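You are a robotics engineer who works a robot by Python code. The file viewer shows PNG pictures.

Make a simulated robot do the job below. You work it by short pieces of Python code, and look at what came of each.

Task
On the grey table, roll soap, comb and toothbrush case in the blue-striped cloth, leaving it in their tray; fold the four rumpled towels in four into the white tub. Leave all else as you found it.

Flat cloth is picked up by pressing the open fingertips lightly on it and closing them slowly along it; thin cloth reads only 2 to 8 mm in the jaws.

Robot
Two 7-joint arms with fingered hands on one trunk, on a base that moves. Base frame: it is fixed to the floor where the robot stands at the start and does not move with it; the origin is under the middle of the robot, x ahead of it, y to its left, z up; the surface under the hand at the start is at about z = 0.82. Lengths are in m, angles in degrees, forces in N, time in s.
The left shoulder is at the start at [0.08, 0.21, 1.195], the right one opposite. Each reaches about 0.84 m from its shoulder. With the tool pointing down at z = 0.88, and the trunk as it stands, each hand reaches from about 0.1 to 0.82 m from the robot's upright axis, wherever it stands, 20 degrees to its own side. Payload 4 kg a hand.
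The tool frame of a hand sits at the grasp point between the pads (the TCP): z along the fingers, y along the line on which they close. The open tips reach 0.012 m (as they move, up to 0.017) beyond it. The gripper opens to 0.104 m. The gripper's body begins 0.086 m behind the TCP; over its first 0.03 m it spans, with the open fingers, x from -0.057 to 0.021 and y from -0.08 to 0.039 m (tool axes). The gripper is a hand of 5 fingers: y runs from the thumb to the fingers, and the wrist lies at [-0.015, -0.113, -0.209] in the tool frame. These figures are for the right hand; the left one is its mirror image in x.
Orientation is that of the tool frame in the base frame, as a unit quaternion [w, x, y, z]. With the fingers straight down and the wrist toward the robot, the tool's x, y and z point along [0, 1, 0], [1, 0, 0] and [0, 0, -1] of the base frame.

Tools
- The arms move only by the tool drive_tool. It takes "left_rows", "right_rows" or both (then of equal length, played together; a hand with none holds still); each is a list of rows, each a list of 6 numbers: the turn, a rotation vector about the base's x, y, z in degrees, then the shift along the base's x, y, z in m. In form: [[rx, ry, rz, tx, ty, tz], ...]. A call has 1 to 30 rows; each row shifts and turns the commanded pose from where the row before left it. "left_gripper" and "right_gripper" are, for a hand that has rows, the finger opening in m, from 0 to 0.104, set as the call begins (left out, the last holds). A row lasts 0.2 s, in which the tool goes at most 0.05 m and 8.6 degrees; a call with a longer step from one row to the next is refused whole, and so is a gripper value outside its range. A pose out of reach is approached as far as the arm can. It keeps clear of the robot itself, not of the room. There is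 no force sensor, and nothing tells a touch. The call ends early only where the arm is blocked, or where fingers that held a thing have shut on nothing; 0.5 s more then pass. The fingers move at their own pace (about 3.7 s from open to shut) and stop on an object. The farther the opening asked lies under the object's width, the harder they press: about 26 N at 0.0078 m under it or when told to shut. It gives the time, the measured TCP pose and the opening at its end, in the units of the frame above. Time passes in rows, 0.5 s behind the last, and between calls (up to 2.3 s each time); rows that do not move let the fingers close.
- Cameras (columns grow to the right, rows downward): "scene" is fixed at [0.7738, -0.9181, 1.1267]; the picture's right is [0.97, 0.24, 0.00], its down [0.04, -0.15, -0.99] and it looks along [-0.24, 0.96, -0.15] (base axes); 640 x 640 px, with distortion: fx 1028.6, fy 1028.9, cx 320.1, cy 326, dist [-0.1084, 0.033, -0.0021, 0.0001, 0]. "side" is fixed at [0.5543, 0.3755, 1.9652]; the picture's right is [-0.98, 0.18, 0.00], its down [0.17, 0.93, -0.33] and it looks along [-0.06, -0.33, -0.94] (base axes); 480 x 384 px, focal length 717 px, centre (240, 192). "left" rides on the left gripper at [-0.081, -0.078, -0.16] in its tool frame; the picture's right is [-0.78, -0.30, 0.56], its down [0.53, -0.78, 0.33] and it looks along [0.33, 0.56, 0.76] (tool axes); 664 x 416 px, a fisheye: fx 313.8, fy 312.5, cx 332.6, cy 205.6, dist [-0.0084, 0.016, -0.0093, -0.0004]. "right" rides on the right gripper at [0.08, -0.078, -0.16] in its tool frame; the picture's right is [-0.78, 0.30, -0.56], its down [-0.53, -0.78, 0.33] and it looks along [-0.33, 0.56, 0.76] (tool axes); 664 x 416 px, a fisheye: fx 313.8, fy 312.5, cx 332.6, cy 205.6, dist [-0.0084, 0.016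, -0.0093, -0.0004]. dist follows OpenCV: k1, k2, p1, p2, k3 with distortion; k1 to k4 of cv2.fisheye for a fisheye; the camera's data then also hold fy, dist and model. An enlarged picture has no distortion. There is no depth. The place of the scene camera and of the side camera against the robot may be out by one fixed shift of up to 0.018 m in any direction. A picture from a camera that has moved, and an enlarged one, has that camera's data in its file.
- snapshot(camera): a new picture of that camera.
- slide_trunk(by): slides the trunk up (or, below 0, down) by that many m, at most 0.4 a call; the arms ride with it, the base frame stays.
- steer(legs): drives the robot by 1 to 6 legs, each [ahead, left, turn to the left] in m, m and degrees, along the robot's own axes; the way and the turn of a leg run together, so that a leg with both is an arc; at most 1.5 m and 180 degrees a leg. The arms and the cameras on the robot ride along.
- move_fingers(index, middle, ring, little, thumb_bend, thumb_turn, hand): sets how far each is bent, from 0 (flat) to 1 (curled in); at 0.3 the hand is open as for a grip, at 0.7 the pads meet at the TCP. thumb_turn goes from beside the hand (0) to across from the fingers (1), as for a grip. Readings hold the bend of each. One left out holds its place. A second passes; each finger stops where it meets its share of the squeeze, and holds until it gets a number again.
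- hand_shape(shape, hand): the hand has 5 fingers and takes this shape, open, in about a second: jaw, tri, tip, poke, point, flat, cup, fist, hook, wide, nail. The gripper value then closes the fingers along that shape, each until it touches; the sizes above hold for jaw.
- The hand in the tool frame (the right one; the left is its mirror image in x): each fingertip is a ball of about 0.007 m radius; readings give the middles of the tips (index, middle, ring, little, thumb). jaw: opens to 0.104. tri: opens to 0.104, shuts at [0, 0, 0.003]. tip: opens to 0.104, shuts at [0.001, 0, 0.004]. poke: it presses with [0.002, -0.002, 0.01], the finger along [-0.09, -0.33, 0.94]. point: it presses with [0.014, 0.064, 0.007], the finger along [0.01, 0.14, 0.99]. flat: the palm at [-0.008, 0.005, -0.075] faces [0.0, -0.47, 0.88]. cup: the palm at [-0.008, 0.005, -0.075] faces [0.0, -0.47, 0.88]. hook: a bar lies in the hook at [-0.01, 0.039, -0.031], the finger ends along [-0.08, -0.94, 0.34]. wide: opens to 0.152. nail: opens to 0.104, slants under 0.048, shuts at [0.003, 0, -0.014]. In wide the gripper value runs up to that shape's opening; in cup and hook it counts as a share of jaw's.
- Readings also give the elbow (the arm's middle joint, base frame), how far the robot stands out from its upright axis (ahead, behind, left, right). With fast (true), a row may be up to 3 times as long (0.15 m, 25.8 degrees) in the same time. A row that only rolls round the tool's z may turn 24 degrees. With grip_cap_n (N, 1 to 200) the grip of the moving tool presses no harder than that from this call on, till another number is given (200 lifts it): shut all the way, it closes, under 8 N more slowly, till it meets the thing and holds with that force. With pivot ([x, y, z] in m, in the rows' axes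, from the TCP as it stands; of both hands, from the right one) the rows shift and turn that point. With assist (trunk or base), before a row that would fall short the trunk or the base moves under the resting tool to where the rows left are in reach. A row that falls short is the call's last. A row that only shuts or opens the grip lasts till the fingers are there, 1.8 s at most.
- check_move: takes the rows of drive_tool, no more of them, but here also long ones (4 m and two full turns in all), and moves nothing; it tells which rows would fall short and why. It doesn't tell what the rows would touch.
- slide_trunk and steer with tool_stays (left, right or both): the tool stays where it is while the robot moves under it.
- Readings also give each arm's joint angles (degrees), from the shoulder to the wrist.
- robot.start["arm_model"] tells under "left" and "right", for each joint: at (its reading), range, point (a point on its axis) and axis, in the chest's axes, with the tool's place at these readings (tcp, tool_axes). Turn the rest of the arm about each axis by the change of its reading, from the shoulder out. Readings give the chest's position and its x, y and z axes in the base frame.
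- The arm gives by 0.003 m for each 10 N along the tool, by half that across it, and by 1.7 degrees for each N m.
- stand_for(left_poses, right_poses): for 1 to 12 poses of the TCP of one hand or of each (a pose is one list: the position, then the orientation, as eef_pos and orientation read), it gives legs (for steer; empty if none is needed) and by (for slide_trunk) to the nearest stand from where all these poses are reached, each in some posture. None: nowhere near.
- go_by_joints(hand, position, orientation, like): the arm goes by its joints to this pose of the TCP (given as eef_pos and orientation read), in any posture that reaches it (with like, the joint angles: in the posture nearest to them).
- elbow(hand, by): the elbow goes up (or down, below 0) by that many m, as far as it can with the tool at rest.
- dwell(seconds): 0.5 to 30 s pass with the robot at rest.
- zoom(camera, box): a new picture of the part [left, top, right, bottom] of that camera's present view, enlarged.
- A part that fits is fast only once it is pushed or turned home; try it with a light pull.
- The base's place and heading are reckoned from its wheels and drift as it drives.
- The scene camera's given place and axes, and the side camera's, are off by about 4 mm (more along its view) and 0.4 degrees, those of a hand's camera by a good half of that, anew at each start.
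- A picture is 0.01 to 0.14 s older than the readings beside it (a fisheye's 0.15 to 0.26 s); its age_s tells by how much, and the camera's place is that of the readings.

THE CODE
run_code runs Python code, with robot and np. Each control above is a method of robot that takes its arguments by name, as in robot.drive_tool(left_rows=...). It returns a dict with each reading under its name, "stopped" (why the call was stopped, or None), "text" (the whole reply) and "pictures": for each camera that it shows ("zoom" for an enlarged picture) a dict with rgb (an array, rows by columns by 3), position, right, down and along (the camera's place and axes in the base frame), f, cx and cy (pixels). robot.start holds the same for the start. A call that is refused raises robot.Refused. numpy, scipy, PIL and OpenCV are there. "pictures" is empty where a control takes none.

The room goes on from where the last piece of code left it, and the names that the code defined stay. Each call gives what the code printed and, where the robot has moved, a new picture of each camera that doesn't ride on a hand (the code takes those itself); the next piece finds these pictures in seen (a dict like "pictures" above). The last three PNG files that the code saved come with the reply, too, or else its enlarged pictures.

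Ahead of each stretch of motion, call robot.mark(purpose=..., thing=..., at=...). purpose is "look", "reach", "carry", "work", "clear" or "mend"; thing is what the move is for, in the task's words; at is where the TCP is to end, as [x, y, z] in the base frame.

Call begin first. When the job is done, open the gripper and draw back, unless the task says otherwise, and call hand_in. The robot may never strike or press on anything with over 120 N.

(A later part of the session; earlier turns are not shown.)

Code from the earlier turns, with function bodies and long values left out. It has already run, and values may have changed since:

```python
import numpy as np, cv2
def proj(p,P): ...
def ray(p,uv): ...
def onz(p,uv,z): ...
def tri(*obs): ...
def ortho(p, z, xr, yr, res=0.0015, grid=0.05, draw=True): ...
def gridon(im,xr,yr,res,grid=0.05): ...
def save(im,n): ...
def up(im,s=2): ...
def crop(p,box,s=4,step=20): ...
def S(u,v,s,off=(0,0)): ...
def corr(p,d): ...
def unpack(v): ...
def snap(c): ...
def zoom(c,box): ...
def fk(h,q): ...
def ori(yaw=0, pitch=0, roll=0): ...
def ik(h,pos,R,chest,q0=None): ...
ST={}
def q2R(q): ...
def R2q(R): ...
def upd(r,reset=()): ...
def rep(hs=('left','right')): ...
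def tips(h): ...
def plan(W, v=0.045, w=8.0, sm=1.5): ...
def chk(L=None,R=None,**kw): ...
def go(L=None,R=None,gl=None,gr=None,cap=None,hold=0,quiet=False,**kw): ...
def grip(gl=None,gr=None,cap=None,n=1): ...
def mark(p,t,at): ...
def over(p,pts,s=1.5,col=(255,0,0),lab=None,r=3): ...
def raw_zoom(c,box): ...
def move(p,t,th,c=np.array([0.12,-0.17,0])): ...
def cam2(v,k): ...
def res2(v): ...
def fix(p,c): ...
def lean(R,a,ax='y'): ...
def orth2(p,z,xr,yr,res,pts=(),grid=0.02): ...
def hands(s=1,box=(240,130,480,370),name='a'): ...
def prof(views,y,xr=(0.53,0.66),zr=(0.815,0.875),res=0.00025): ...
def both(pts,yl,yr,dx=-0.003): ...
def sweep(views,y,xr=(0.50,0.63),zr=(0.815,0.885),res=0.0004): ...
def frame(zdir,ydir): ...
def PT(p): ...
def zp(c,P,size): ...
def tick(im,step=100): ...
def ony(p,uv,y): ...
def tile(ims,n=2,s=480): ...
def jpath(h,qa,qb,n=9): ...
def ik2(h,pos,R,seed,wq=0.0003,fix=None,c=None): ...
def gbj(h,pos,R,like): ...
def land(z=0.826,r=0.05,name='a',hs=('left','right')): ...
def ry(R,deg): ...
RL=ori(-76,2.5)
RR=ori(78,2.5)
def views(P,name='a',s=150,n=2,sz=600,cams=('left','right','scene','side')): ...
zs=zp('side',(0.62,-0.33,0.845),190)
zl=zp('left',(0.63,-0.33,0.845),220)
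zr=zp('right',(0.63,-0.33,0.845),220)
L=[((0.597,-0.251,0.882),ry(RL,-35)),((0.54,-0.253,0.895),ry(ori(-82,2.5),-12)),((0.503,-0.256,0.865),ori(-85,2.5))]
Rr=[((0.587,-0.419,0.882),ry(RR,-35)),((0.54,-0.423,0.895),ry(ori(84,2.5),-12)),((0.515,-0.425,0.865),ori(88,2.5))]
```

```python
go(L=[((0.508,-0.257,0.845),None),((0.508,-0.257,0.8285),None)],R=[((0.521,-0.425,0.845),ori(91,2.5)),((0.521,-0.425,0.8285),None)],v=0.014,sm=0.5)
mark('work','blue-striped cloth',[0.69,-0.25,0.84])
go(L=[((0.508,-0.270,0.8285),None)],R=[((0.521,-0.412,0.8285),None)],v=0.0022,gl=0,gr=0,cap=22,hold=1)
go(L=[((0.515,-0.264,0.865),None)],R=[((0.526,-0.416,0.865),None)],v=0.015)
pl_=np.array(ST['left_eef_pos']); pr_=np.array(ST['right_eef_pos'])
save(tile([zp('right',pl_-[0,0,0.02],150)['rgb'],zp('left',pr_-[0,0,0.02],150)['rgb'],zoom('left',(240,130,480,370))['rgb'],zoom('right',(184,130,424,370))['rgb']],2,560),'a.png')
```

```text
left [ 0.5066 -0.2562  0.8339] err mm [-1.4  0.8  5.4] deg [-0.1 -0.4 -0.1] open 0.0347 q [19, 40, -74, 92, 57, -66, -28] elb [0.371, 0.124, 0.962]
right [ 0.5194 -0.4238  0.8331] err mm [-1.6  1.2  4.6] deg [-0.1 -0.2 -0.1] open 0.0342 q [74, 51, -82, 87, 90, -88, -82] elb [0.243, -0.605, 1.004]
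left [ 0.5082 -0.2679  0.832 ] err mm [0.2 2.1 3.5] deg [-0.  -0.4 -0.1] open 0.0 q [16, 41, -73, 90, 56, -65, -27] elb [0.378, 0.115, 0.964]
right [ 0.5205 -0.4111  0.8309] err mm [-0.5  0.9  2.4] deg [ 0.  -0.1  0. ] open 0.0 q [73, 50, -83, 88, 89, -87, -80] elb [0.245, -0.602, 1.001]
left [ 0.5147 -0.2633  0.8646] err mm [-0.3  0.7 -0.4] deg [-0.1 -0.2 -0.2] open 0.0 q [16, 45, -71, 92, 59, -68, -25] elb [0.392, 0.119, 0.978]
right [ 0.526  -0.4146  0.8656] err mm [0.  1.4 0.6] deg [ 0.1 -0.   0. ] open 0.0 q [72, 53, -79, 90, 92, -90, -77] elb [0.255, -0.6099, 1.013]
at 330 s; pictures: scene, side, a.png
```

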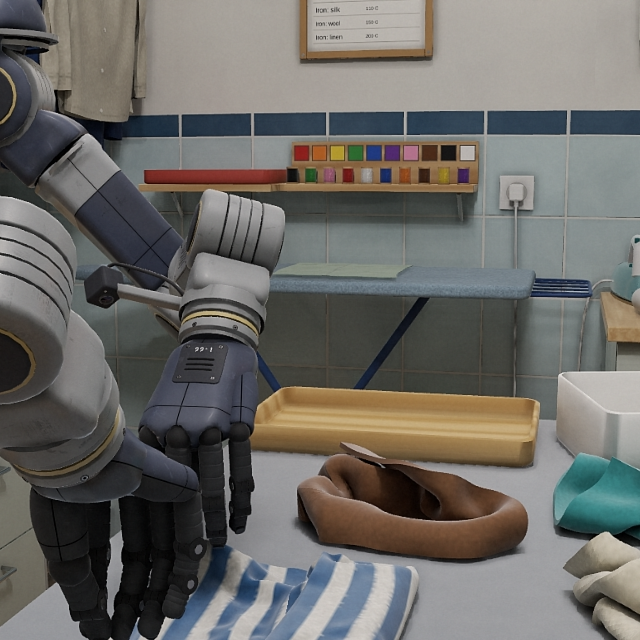

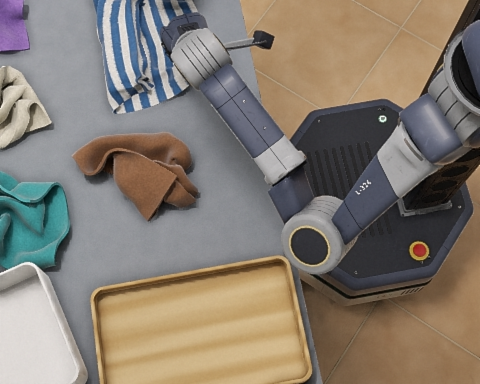

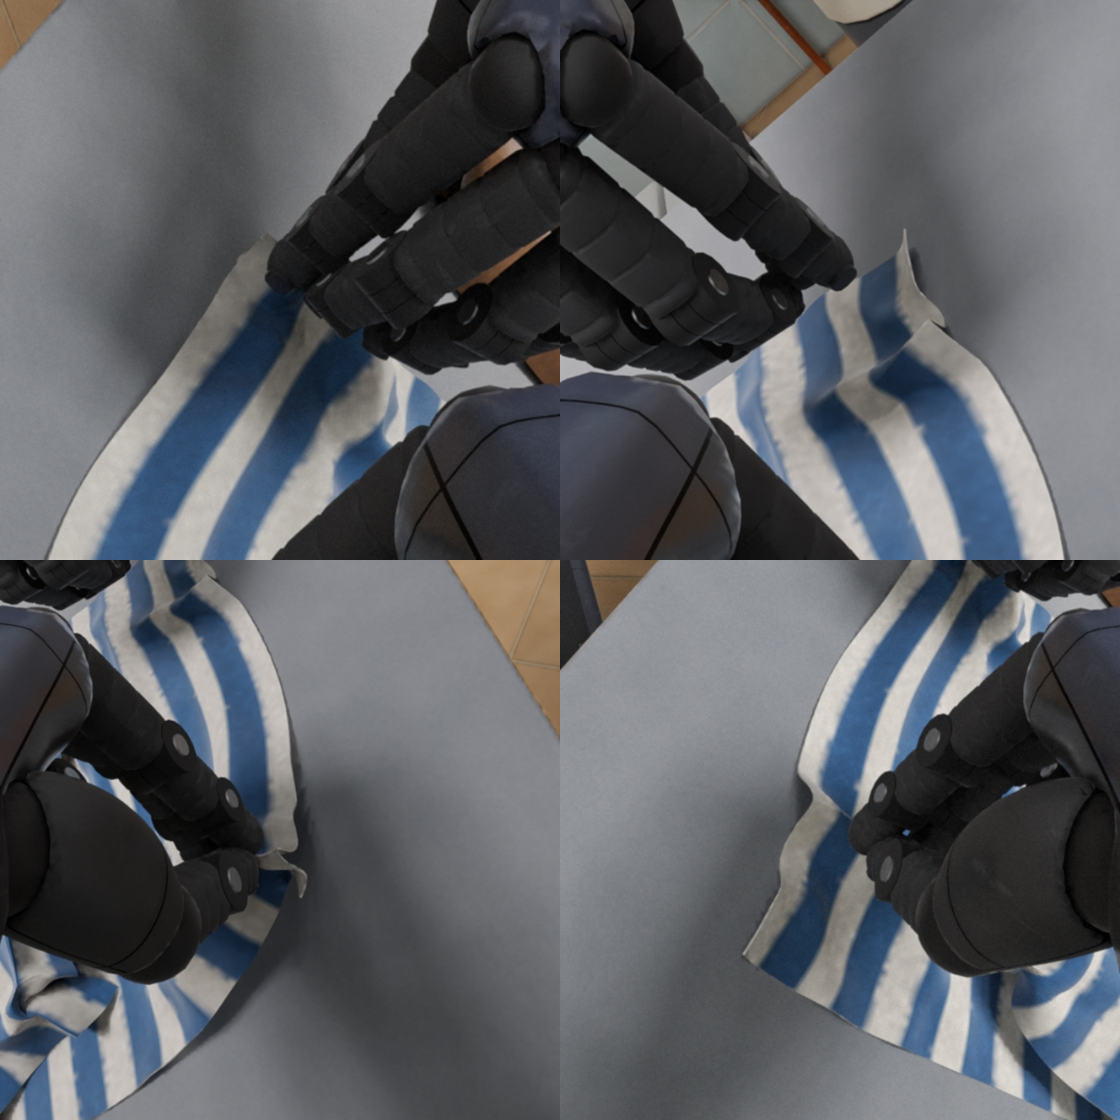

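```python
mark('mend','blue-striped cloth',[0.52,-0.425,0.83])
go(L=[((0.512,-0.266,0.845),None)],R=[((0.524,-0.424,0.856),None)],gr=0.038,v=0.01,hold=1)
land(r=0.06,z=0.823,hs=('right',))
save(zp('left',(0.52,-0.425,0.83),110)['rgb'],'b.png')
```

```text
left [ 0.5114 -0.2656  0.8439] err mm [-0.6  0.4 -1.1] deg [-0.1 -0.2 -0.1] open 0.0 q [17, 42, -72, 91, 58, -66, -26] elb [0.383, 0.118, 0.969]
right [ 0.5235 -0.4226  0.8564] err mm [-0.5  1.4  0.4] deg [ 0.2 -0.  -0.1] open 0.0356 q [73, 53, -79, 89, 91, -90, -79] elb [0.249, -0.609, 1.01]
at 331 s; pictures: scene, side, a.png, b.png
```

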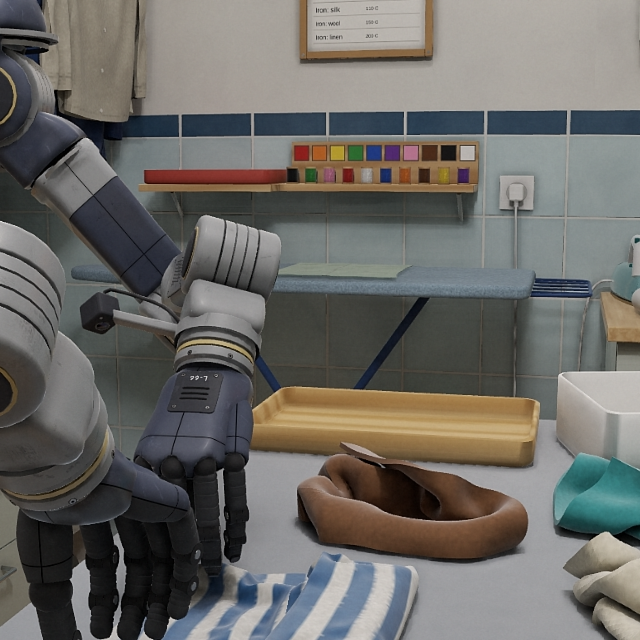

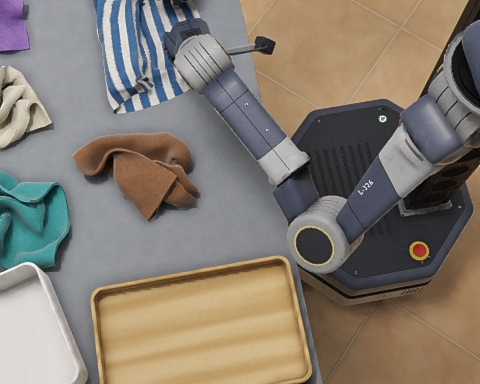

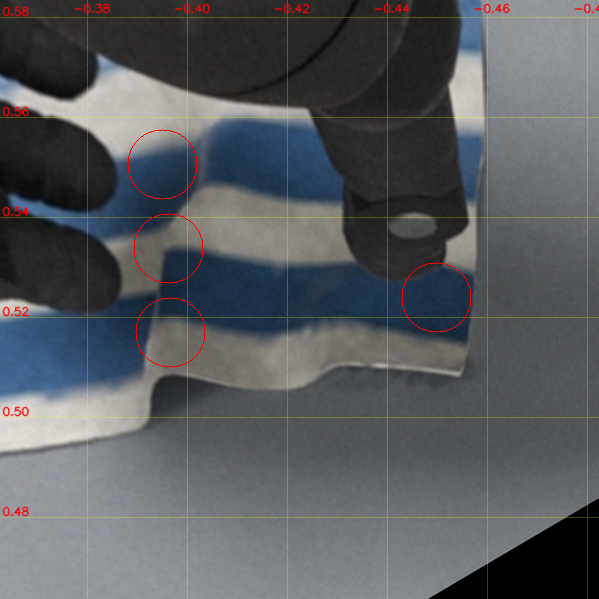

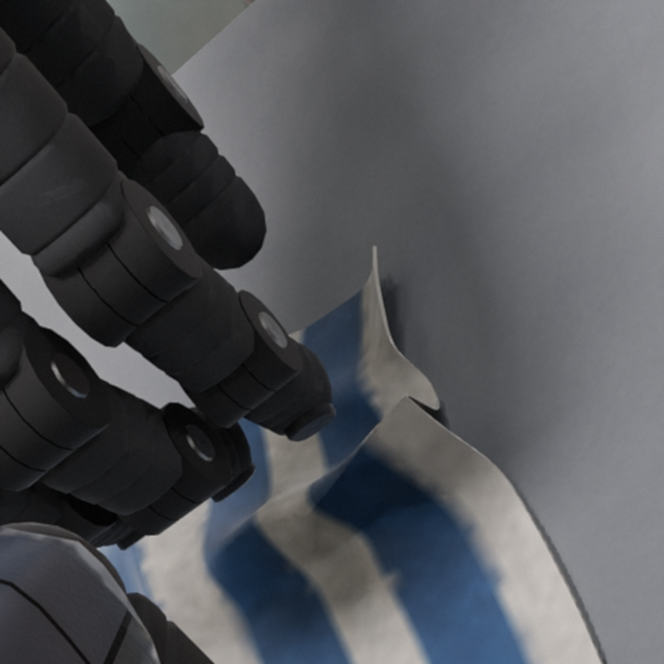

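```python
go(R=[((0.521,-0.407,0.846),ori(90,2.5)),((0.521,-0.407,0.8285),None)],v=0.014,sm=0.5)
go(R=[((0.521,-0.399,0.8285),None)],v=0.0014,gr=0,cap=22,hold=1)
go(L=[((0.517,-0.262,0.868),None)],R=[((0.526,-0.402,0.868),None)],v=0.015)
pl_=np.array(ST['left_eef_pos']); pr_=np.array(ST['right_eef_pos'])
save(tile([zp('right',pl_-[0,0,0.02],150)['rgb'],zp('left',pr_-[0,0,0.02],150)['rgb'],zoom('left',(240,130,480,370))['rgb'],zoom('right',(184,130,424,370))['rgb']],2,560),'a.png')
```

```text
right [ 0.5201 -0.4061  0.8335] err mm [-0.9  0.9  5. ] deg [-0.2 -0.1  0.2] open 0.0364 q [73, 50, -83, 89, 88, -87, -78] elb [0.245, -0.601, 0.999]
right [ 0.5208 -0.3993  0.8309] err mm [-0.2 -0.3  2.4] deg [ 0.2 -0.   0.1] open 0.0 q [73, 49, -83, 90, 88, -86, -78] elb [0.246, -0.599, 0.996]
left [ 0.5166 -0.2621  0.8674] err mm [-0.4 -0.1 -0.6] deg [-0.1 -0.2 -0.2] open 0.0 q [16, 45, -70, 92, 60, -69, -25] elb [0.393, 0.119, 0.978]
right [ 0.5254 -0.4015  0.8683] err mm [-0.6  0.5  0.3] deg [0.2 0.1 0.2] open 0.0 q [71, 53, -79, 92, 91, -89, -74] elb [0.2571, -0.609, 1.012]
at 337 s; pictures: scene, side, a.png
```

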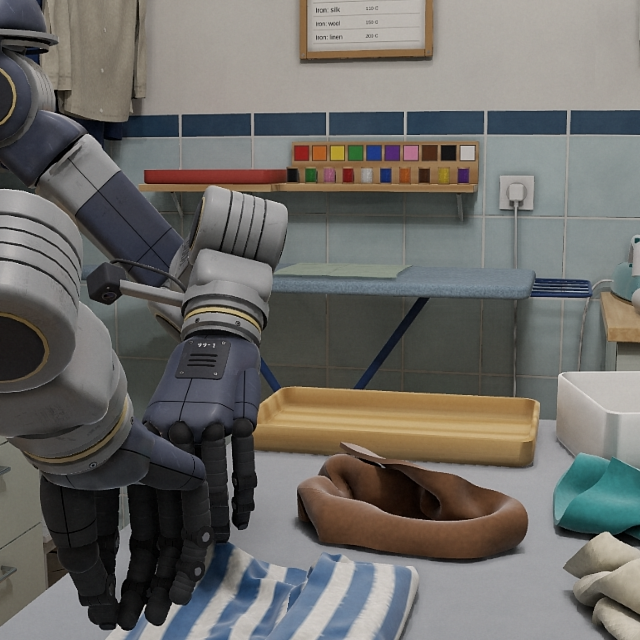

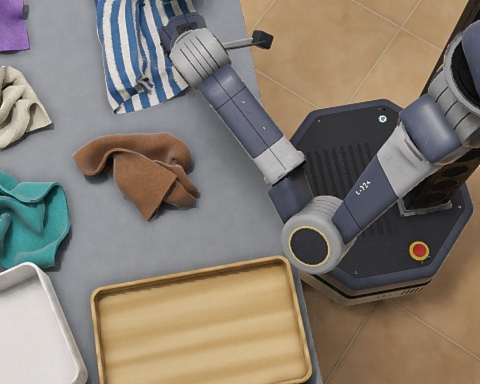

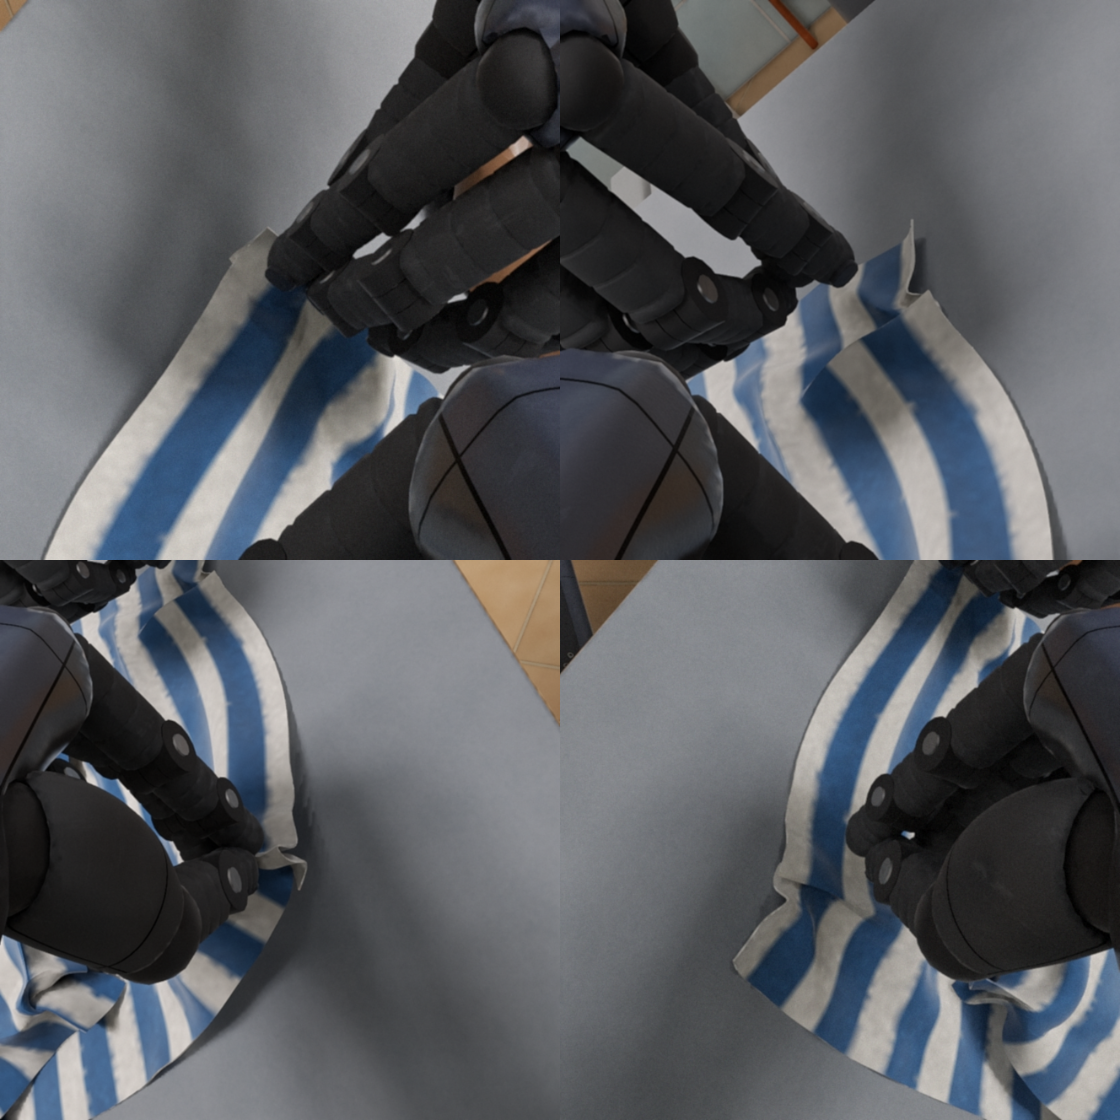

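```python
print(np.round(ST['left_fingertips'],4)); print(np.round(ST['right_fingertips'],4)); print(tips('left').round(4)); print(tips('right').round(4))
a=zp('right',(0.515,-0.40,0.825),110); b=zp('left',(0.515,-0.40,0.825),90)
save(np.hstack([tick(a['rgb']),tick(b['rgb'])]),'a.png')
save(orth2(a,0.823,(0.47,0.57),(-0.46,-0.35),0.00018),'b.png')
```

```text
[[-0.006  -0.0023  0.0037]
 [ 0.0081 -0.0031  0.0034]
 [ 0.027  -0.0008  0.0005]
 [ 0.042   0.0025 -0.0122]
 [-0.0002 -0.0111  0.0014]]
[[ 0.0063  0.0018  0.0029]
 [-0.0107 -0.0004  0.0018]
 [-0.0282  0.0023  0.0002]
 [-0.0423  0.0057 -0.0127]
 [-0.0009 -0.0054  0.0006]]
[[ 0.5105 -0.2605  0.8636]
 [ 0.5244 -0.2585  0.8639]
 [ 0.5434 -0.2591  0.867 ]
 [ 0.5586 -0.2605  0.8799]
 [ 0.5155 -0.2511  0.8655]]
[[ 0.5191 -0.3996  0.8655]
 [ 0.5361 -0.4018  0.8665]
 [ 0.5536 -0.3991  0.8682]
 [ 0.5677 -0.3962  0.8812]
 [ 0.5263 -0.4069  0.8674]]
at 337 s; pictures: a.png, b.png
```

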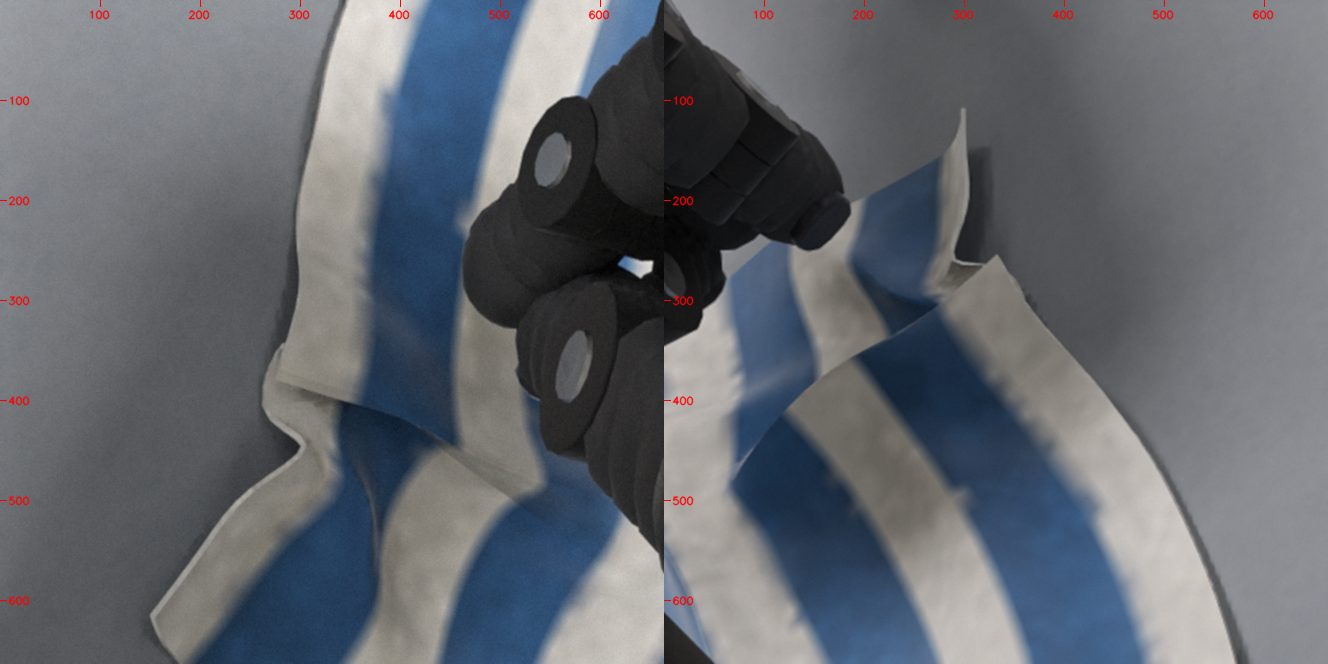

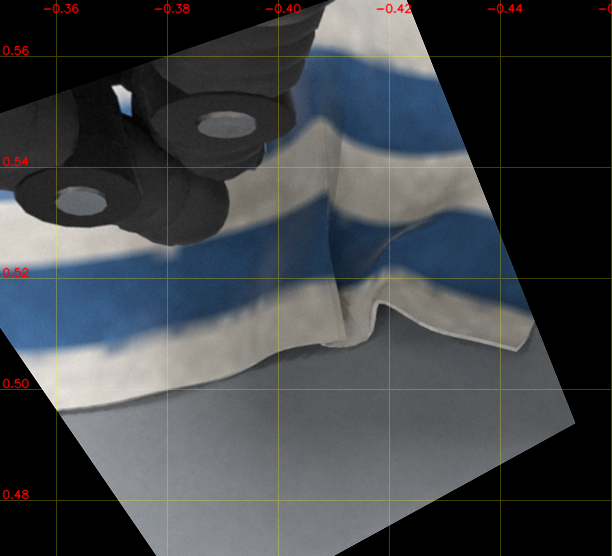

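```python
go(L=[((0.513,-0.265,0.848),None)],R=[((0.524,-0.412,0.856),ori(90,7))],gr=0.036,v=0.01,hold=2)
go(R=[((0.524,-0.412,0.8275),None)],v=0.012,sm=0.5)
print(tips('right').round(4))
go(R=[((0.524,-0.405,0.8275),None)],v=0.0012,gr=0,cap=22,hold=1)
print(tips('right').round(4))
go(L=[((0.517,-0.262,0.868),None)],R=[((0.528,-0.406,0.868),None)],v=0.012)
pl_=np.array(ST['left_eef_pos']); pr_=np.array(ST['right_eef_pos'])
save(tile([zp('left',pr_-[0,0,0.02],150)['rgb'],zoom('right',(184,130,424,370))['rgb']],2,600),'a.png')
```

```text
left [ 0.5126 -0.2646  0.8475] err mm [-0.4  0.4 -0.5] deg [-0.1 -0.2 -0.2] open 0.0 q [16, 43, -72, 91, 58, -67, -26] elb [0.384, 0.118, 0.969]
right [ 0.5234 -0.4117  0.8559] err mm [-0.6  0.3 -0.1] deg [-0.   0.  -0.2] open 0.0367 q [74, 51, -79, 88, 94, -90, -80] elb [0.244, -0.603, 1.002]
right [ 0.5234 -0.412   0.8345] err mm [-0.6  0.   7. ] deg [-0.5 -0.2 -0.4] open 0.0372 q [74, 49, -80, 86, 91, -88, -82] elb [0.242, -0.597, 0.994]
[[ 0.5176 -0.3868  0.8337]
 [ 0.535  -0.3868  0.8342]
 [ 0.5511 -0.3871  0.8371]
 [ 0.5653 -0.3857  0.8498]
 [ 0.5232 -0.4366  0.8306]]
right [ 0.5242 -0.406   0.8312] err mm [ 0.2 -1.   3.7] deg [-0.2 -0.1 -0.4] open 0.0 q [74, 49, -81, 86, 91, -87, -82] elb [0.243, -0.597, 0.994]
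[[ 0.518  -0.4075  0.8285]
 [ 0.5331 -0.4095  0.8281]
 [ 0.5527 -0.4064  0.831 ]
 [ 0.5659 -0.4051  0.8433]
 [ 0.524  -0.4138  0.83  ]]
left [ 0.5167 -0.2617  0.8674] err mm [-0.3  0.3 -0.6] deg [-0.1 -0.2 -0.2] open 0.0 q [16, 46, -71, 92, 60, -69, -25] elb [0.395, 0.121, 0.979]
right [ 0.5273 -0.405   0.8682] err mm [-0.7  1.   0.2] deg [-0.   0.  -0.2] open 0.0 q [72, 52, -78, 89, 94, -90, -77] elb [0.251, -0.604, 1.004]
at 345 s; pictures: scene, side, a.png
```

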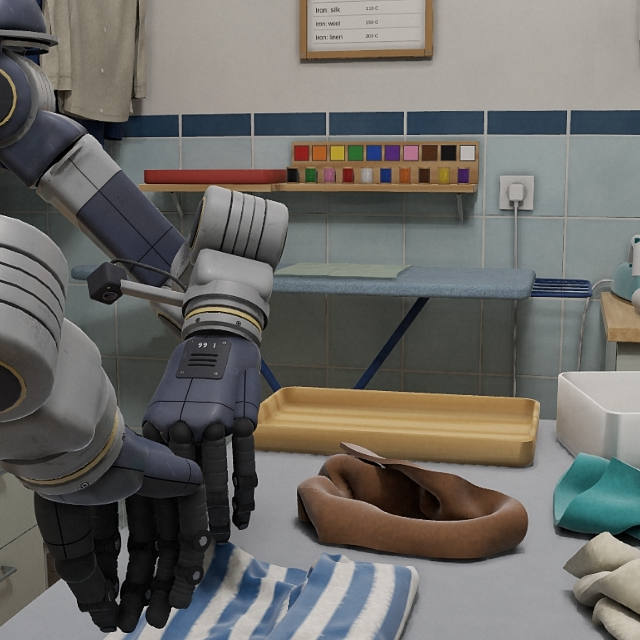

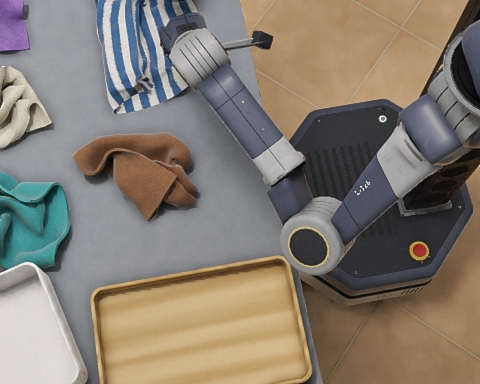

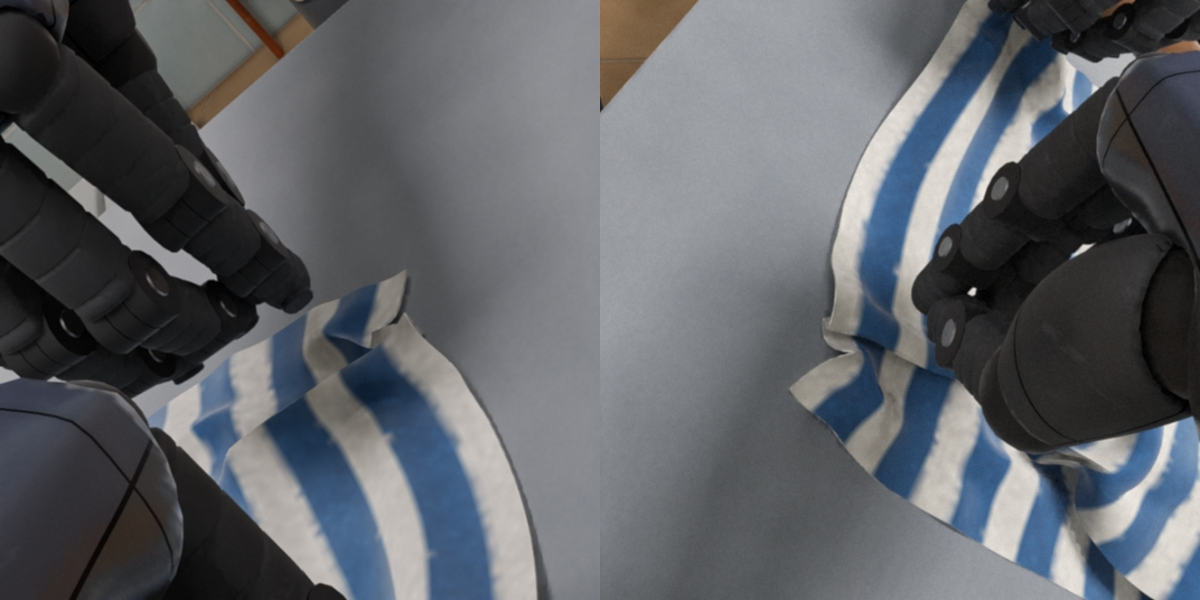

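```python
a=zp('right',(0.515,-0.40,0.825),110); b=zp('left',(0.515,-0.40,0.825),80)
save(np.hstack([tick(a['rgb']),tick(b['rgb'])]),'a.png')
save(orth2(zp('right',(0.515,-0.39,0.825),220),0.823,(0.47,0.60),(-0.47,-0.30),0.0002),'b.png')
```

```text
at 345 s; pictures: a.png, b.png
```

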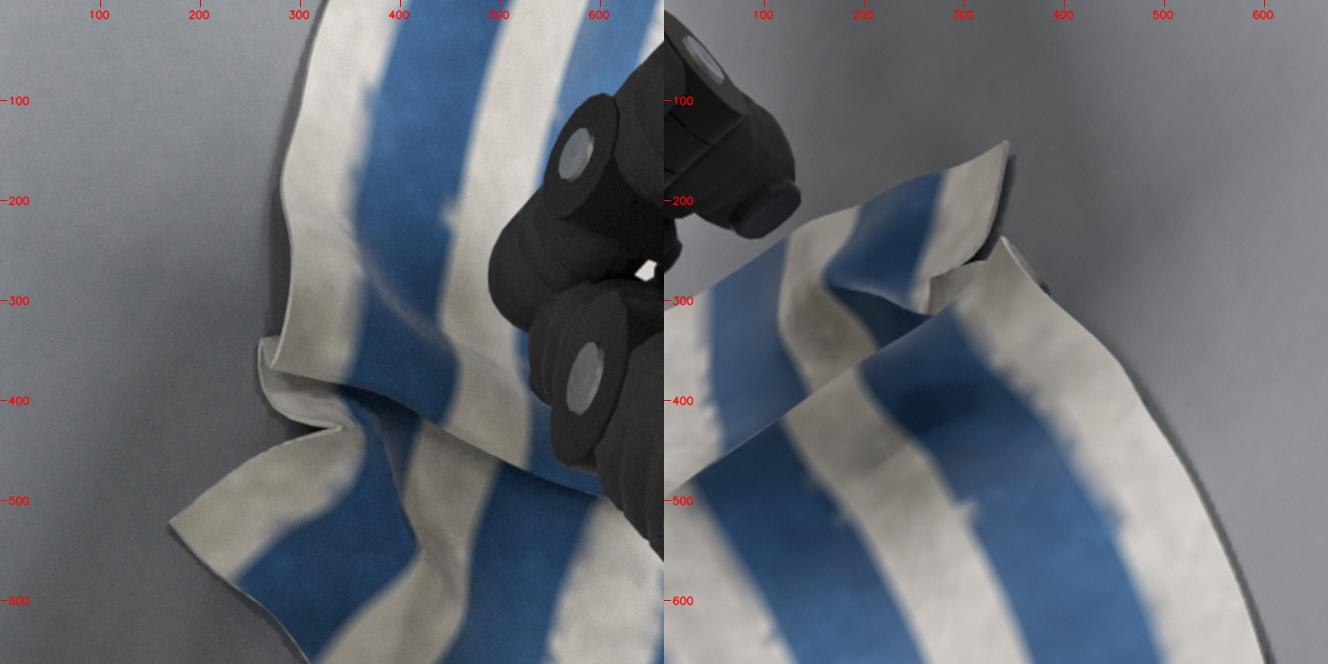

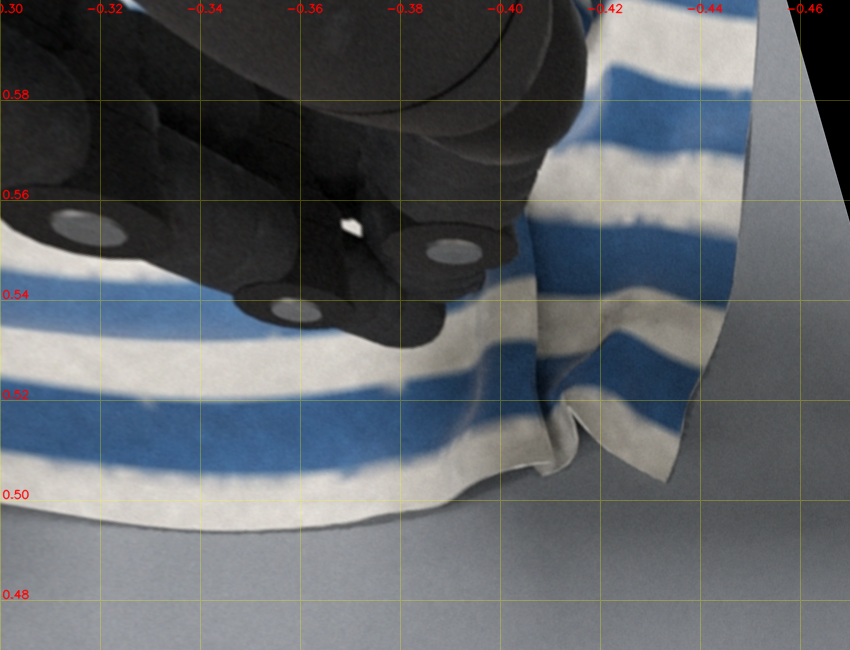

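```python
mark('work','blue-striped cloth',[0.595,-0.272,0.932])
L=[((0.545,-0.266,0.905),None),((0.595,-0.272,0.932),None)]
Rr=[((0.53,-0.42,0.89),ori(68,5)),((0.535,-0.43,0.915),ori(45,5))]
chk(L=L,R=Rr,v=0.02)
go(L=L,R=Rr,v=0.02,gr=0.034,hold=2)
a=zp('right',(0.57,-0.38,0.86),200); b=zp('left',(0.57,-0.38,0.86),160); c=zp('side',(0.57,-0.38,0.86),130)
save(np.hstack([tick(a['rgb']),tick(b['rgb'])]),'a.png'); save(tick(c['rgb']),'b.png')
```

```text
8 rows: every row is in reach
left fingertips at the last pose, as now bent (base frame): [[0.588, -0.27, 0.928], [0.602, -0.268, 0.928], [0.621, -0.269, 0.931], [0.636, -0.27, 0.944], [0.593, -0.261, 0.93]]
right fingertips at the last pose, as now bent (base frame): [[0.533, -0.424, 0.911], [0.542, -0.437, 0.913], [0.557, -0.446, 0.916], [0.567, -0.456, 0.928], [0.533, -0.432, 0.915]]
left [ 0.5943 -0.2722  0.9313] err mm [-0.7 -0.2 -0.7] deg [-0.1 -0.2 -0.2] open 0.0 q [8, 60, -60, 77, 71, -73, -30] elb [0.448, 0.093, 1.034]
right [ 0.5343 -0.4292  0.9154] err mm [-0.7  0.8  0.4] deg [-0.1  0.  -0.1] open 0.0361 q [88, 48, -79, 112, 74, -77, -32] elb [0.184, -0.597, 0.99]
at 347 s; pictures: scene, side, a.png, b.png
```

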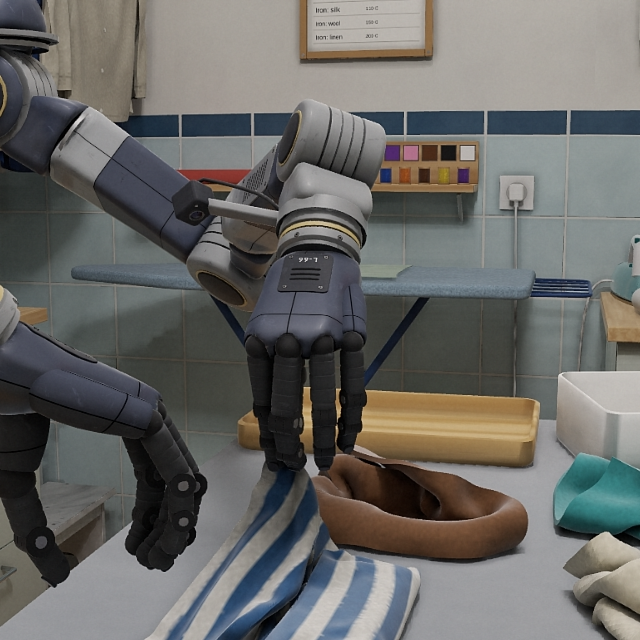

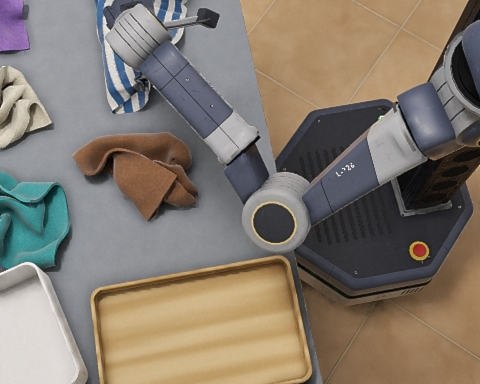

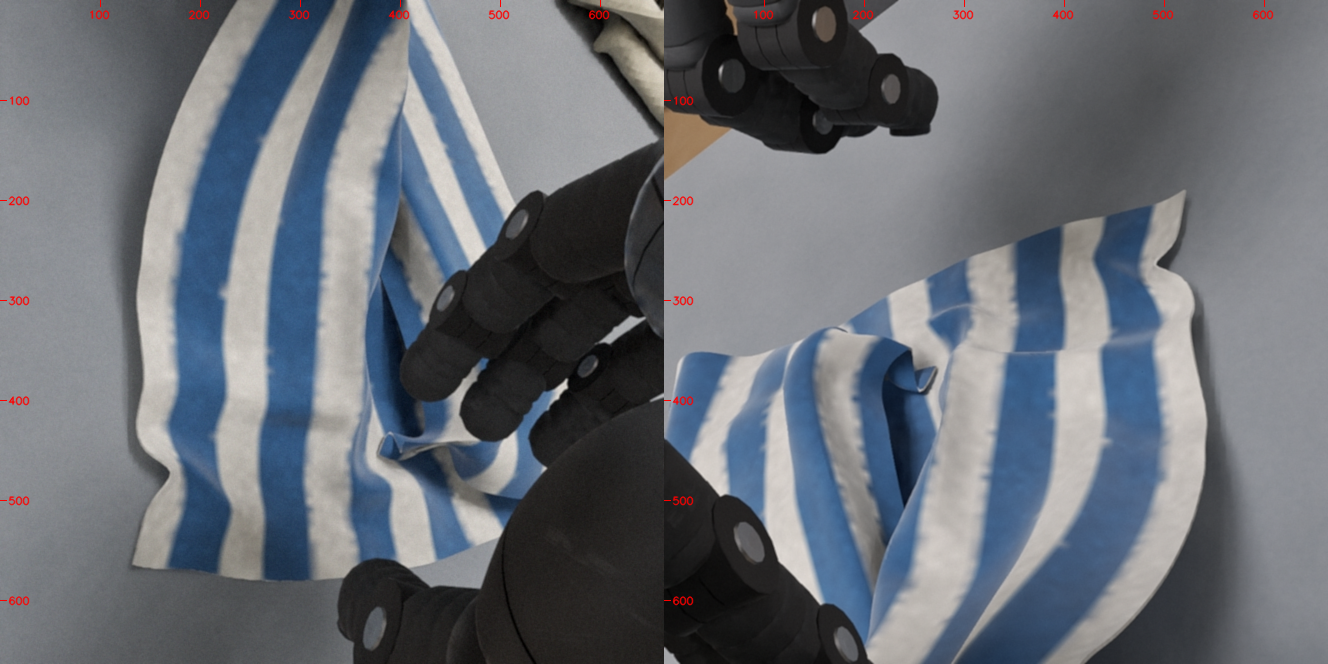

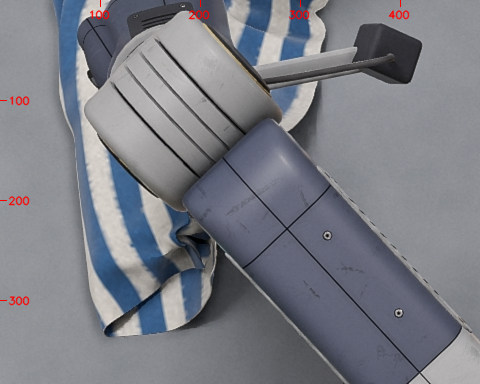

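```python
a=zp('right',(0.56,-0.35,0.87),280); b=zp('left',(0.56,-0.34,0.87),260); c=zp('scene',(0.56,-0.33,0.87),320)
save(np.hstack([tick(a['rgb']),tick(b['rgb'])]),'a.png'); save(tick(c['rgb']),'b.png')
```

```text
at 347 s; pictures: a.png, b.png
```

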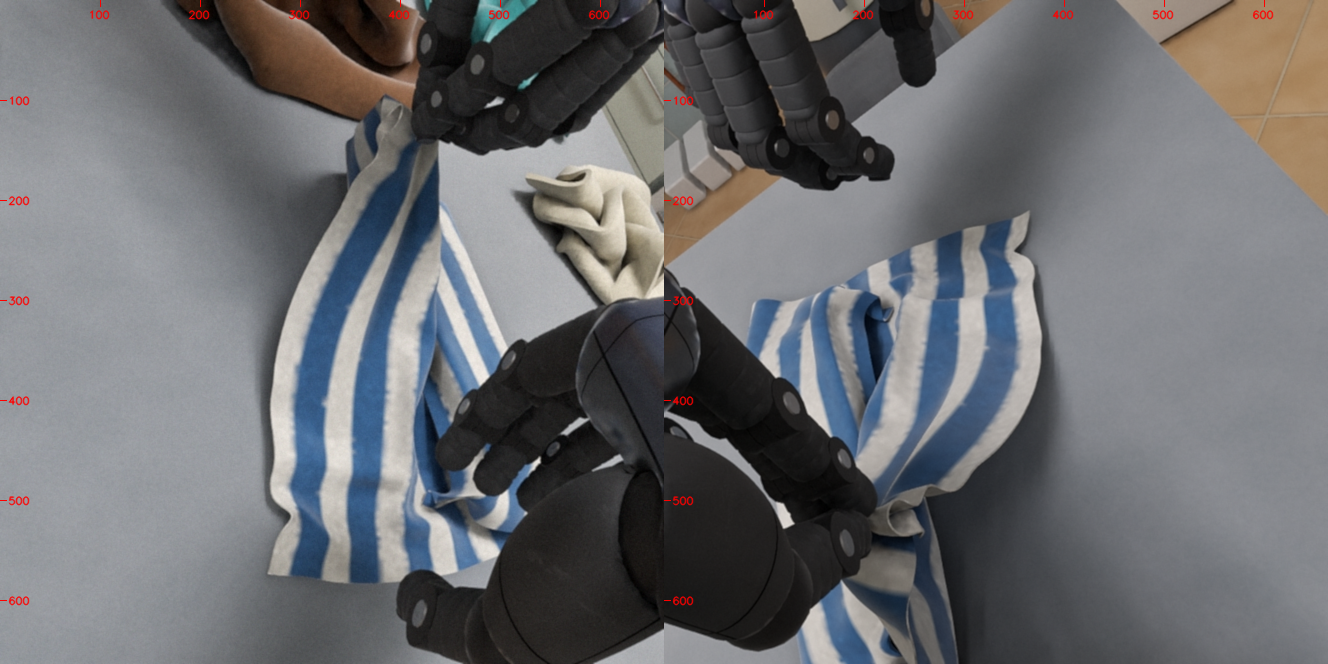

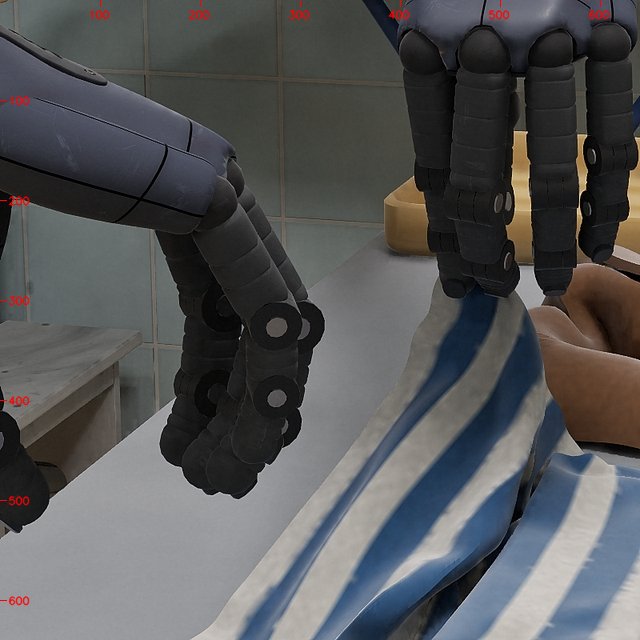

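```python
def dens(P,n=300):
    P=np.array(P,float); d=np.r_[0,np.cumsum(np.linalg.norm(np.diff(P,axis=0),axis=1))]; s=np.linspace(0,d[-1],n)
    return np.c_[np.interp(s,d,P[:,0]),np.interp(s,d,P[:,1])]
def rayd(p,uv):
    d=ray(p,uv)
    return d[1] if isinstance(d,tuple) else d
def curve(pa,A,pb,B,zr=(0.815,1.0)):
    Bd=dens(B); out=[]
    for uv in A:
        zs=np.linspace(zr[0],zr[1],400); Ps=np.array([onz(pa,uv,z) for z in zs])
        U=np.array([proj(pb,P) for P in Ps]).reshape(len(Ps),-1)[:,:2]
        D=np.linalg.norm(U[:,None]-Bd[None],axis=2).min(1); i=D.argmin(); out.append(Ps[i]); print(uv,Ps[i].round(4),D[i].round(1))
    return np.array(out)
Aa=[(372,160),(340,200),(315,240),(295,285),(280,335),(272,390),(271,440),(272,495),(268,574)]
Cc=[(437,285),(415,330),(405,370),(370,420),(320,480),(270,545),(225,605),(195,637)]
Bb=[(262,500),(300,480),(340,445),(368,400),(377,350),(372,300),(368,265),(352,250),(366,212)]
curve(a,Aa,c,Cc); print(); curve(a,Aa,b,Bb);
```

```text
(372, 160) [ 0.5725 -0.2711  0.9036] 0.7
(340, 200) [ 0.5641 -0.2771  0.8832] 0.5
(315, 240) [ 0.5537 -0.2887  0.8688] 0.9
(295, 285) [ 0.5442 -0.3037  0.8553] 0.5
(280, 335) [ 0.5359 -0.3216  0.8424] 0.7
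(272, 390) [ 0.5289 -0.3433  0.8317] 0.5
(271, 440) [ 0.523  -0.365   0.8275] 21.0
(272, 495) [ 0.5153 -0.3892  0.8284] 84.2
(268, 574) [ 0.5021 -0.4202  0.8331] 176.4

(372, 160) [ 0.5725 -0.2711  0.9036] 0.7
(340, 200) [ 0.5603 -0.2811  0.8878] 0.5
(315, 240) [ 0.5492 -0.2936  0.8753] 0.3
(295, 285) [ 0.5185 -0.3301  0.8975] 0.2
(280, 335) [ 0.5294 -0.3278  0.8544] 5.2
(272, 390) [ 0.5305 -0.342   0.8284] 8.7
(271, 440) [ 0.5286 -0.3613  0.815 ] 7.1
(272, 495) [ 0.5209 -0.3865  0.815 ] 6.0
(268, 574) [ 0.5064 -0.4193  0.8215] 6.9
at 347 s; pictures: none, as the robot has not moved
```

```python
mark('reach','blue-striped cloth',[0.56,-0.35,0.85])
L=[((0.60,-0.272,0.94),None)]
Rr=[((0.505,-0.38,0.885),ori(20,28)),((0.507,-0.333,0.851),ori(0,45))]
chk(L=L+[None],R=Rr,v=0.03)
```

```text
10 rows: every row is in reach
left fingertips at the last pose, as now bent (base frame): [[0.593, -0.27, 0.936], [0.607, -0.268, 0.936], [0.626, -0.269, 0.939], [0.641, -0.27, 0.952], [0.599, -0.262, 0.938]]
right fingertips at the last pose, as now bent (base frame): [[0.526, -0.326, 0.865], [0.526, -0.343, 0.865], [0.524, -0.36, 0.869], [0.516, -0.375, 0.879], [0.49, -0.332, 0.832]]
at 347 s; pictures: scene, side
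```

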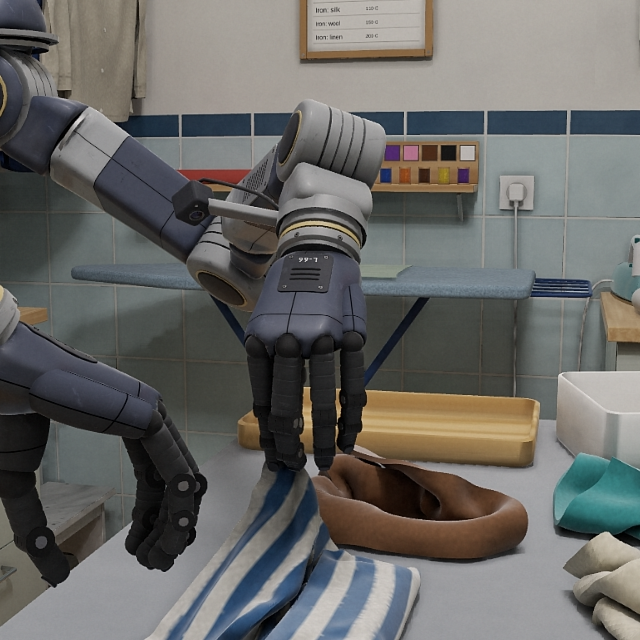

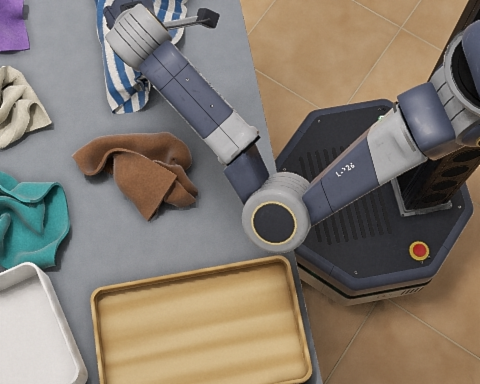

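```python
go(L=L+[None],R=Rr,v=0.03)
a=zp('right',(0.55,-0.34,0.85),220); b=zp('left',(0.55,-0.34,0.86),240); c=zp('scene',(0.55,-0.33,0.87),320)
save(np.hstack([tick(a['rgb']),tick(b['rgb'])]),'a.png'); save(tick(c['rgb']),'b.png')
```

```text
left [ 0.5994 -0.2715  0.9394] err mm [-0.6  0.5 -0.6] deg [-0.1 -0.2 -0.2] open 0.0 q [7, 61, -59, 76, 72, -74, -30] elb [0.451, 0.091, 1.039]
right [ 0.5067 -0.3317  0.8514] err mm [-0.3  1.3  0.4] deg [ 0.   0.  -0.3] open 0.0361 q [-19, -40, -1, 115, 71, 21, -68] elb [0.0, -0.446, 0.979]
at 352 s; pictures: scene, side, a.png, b.png
```

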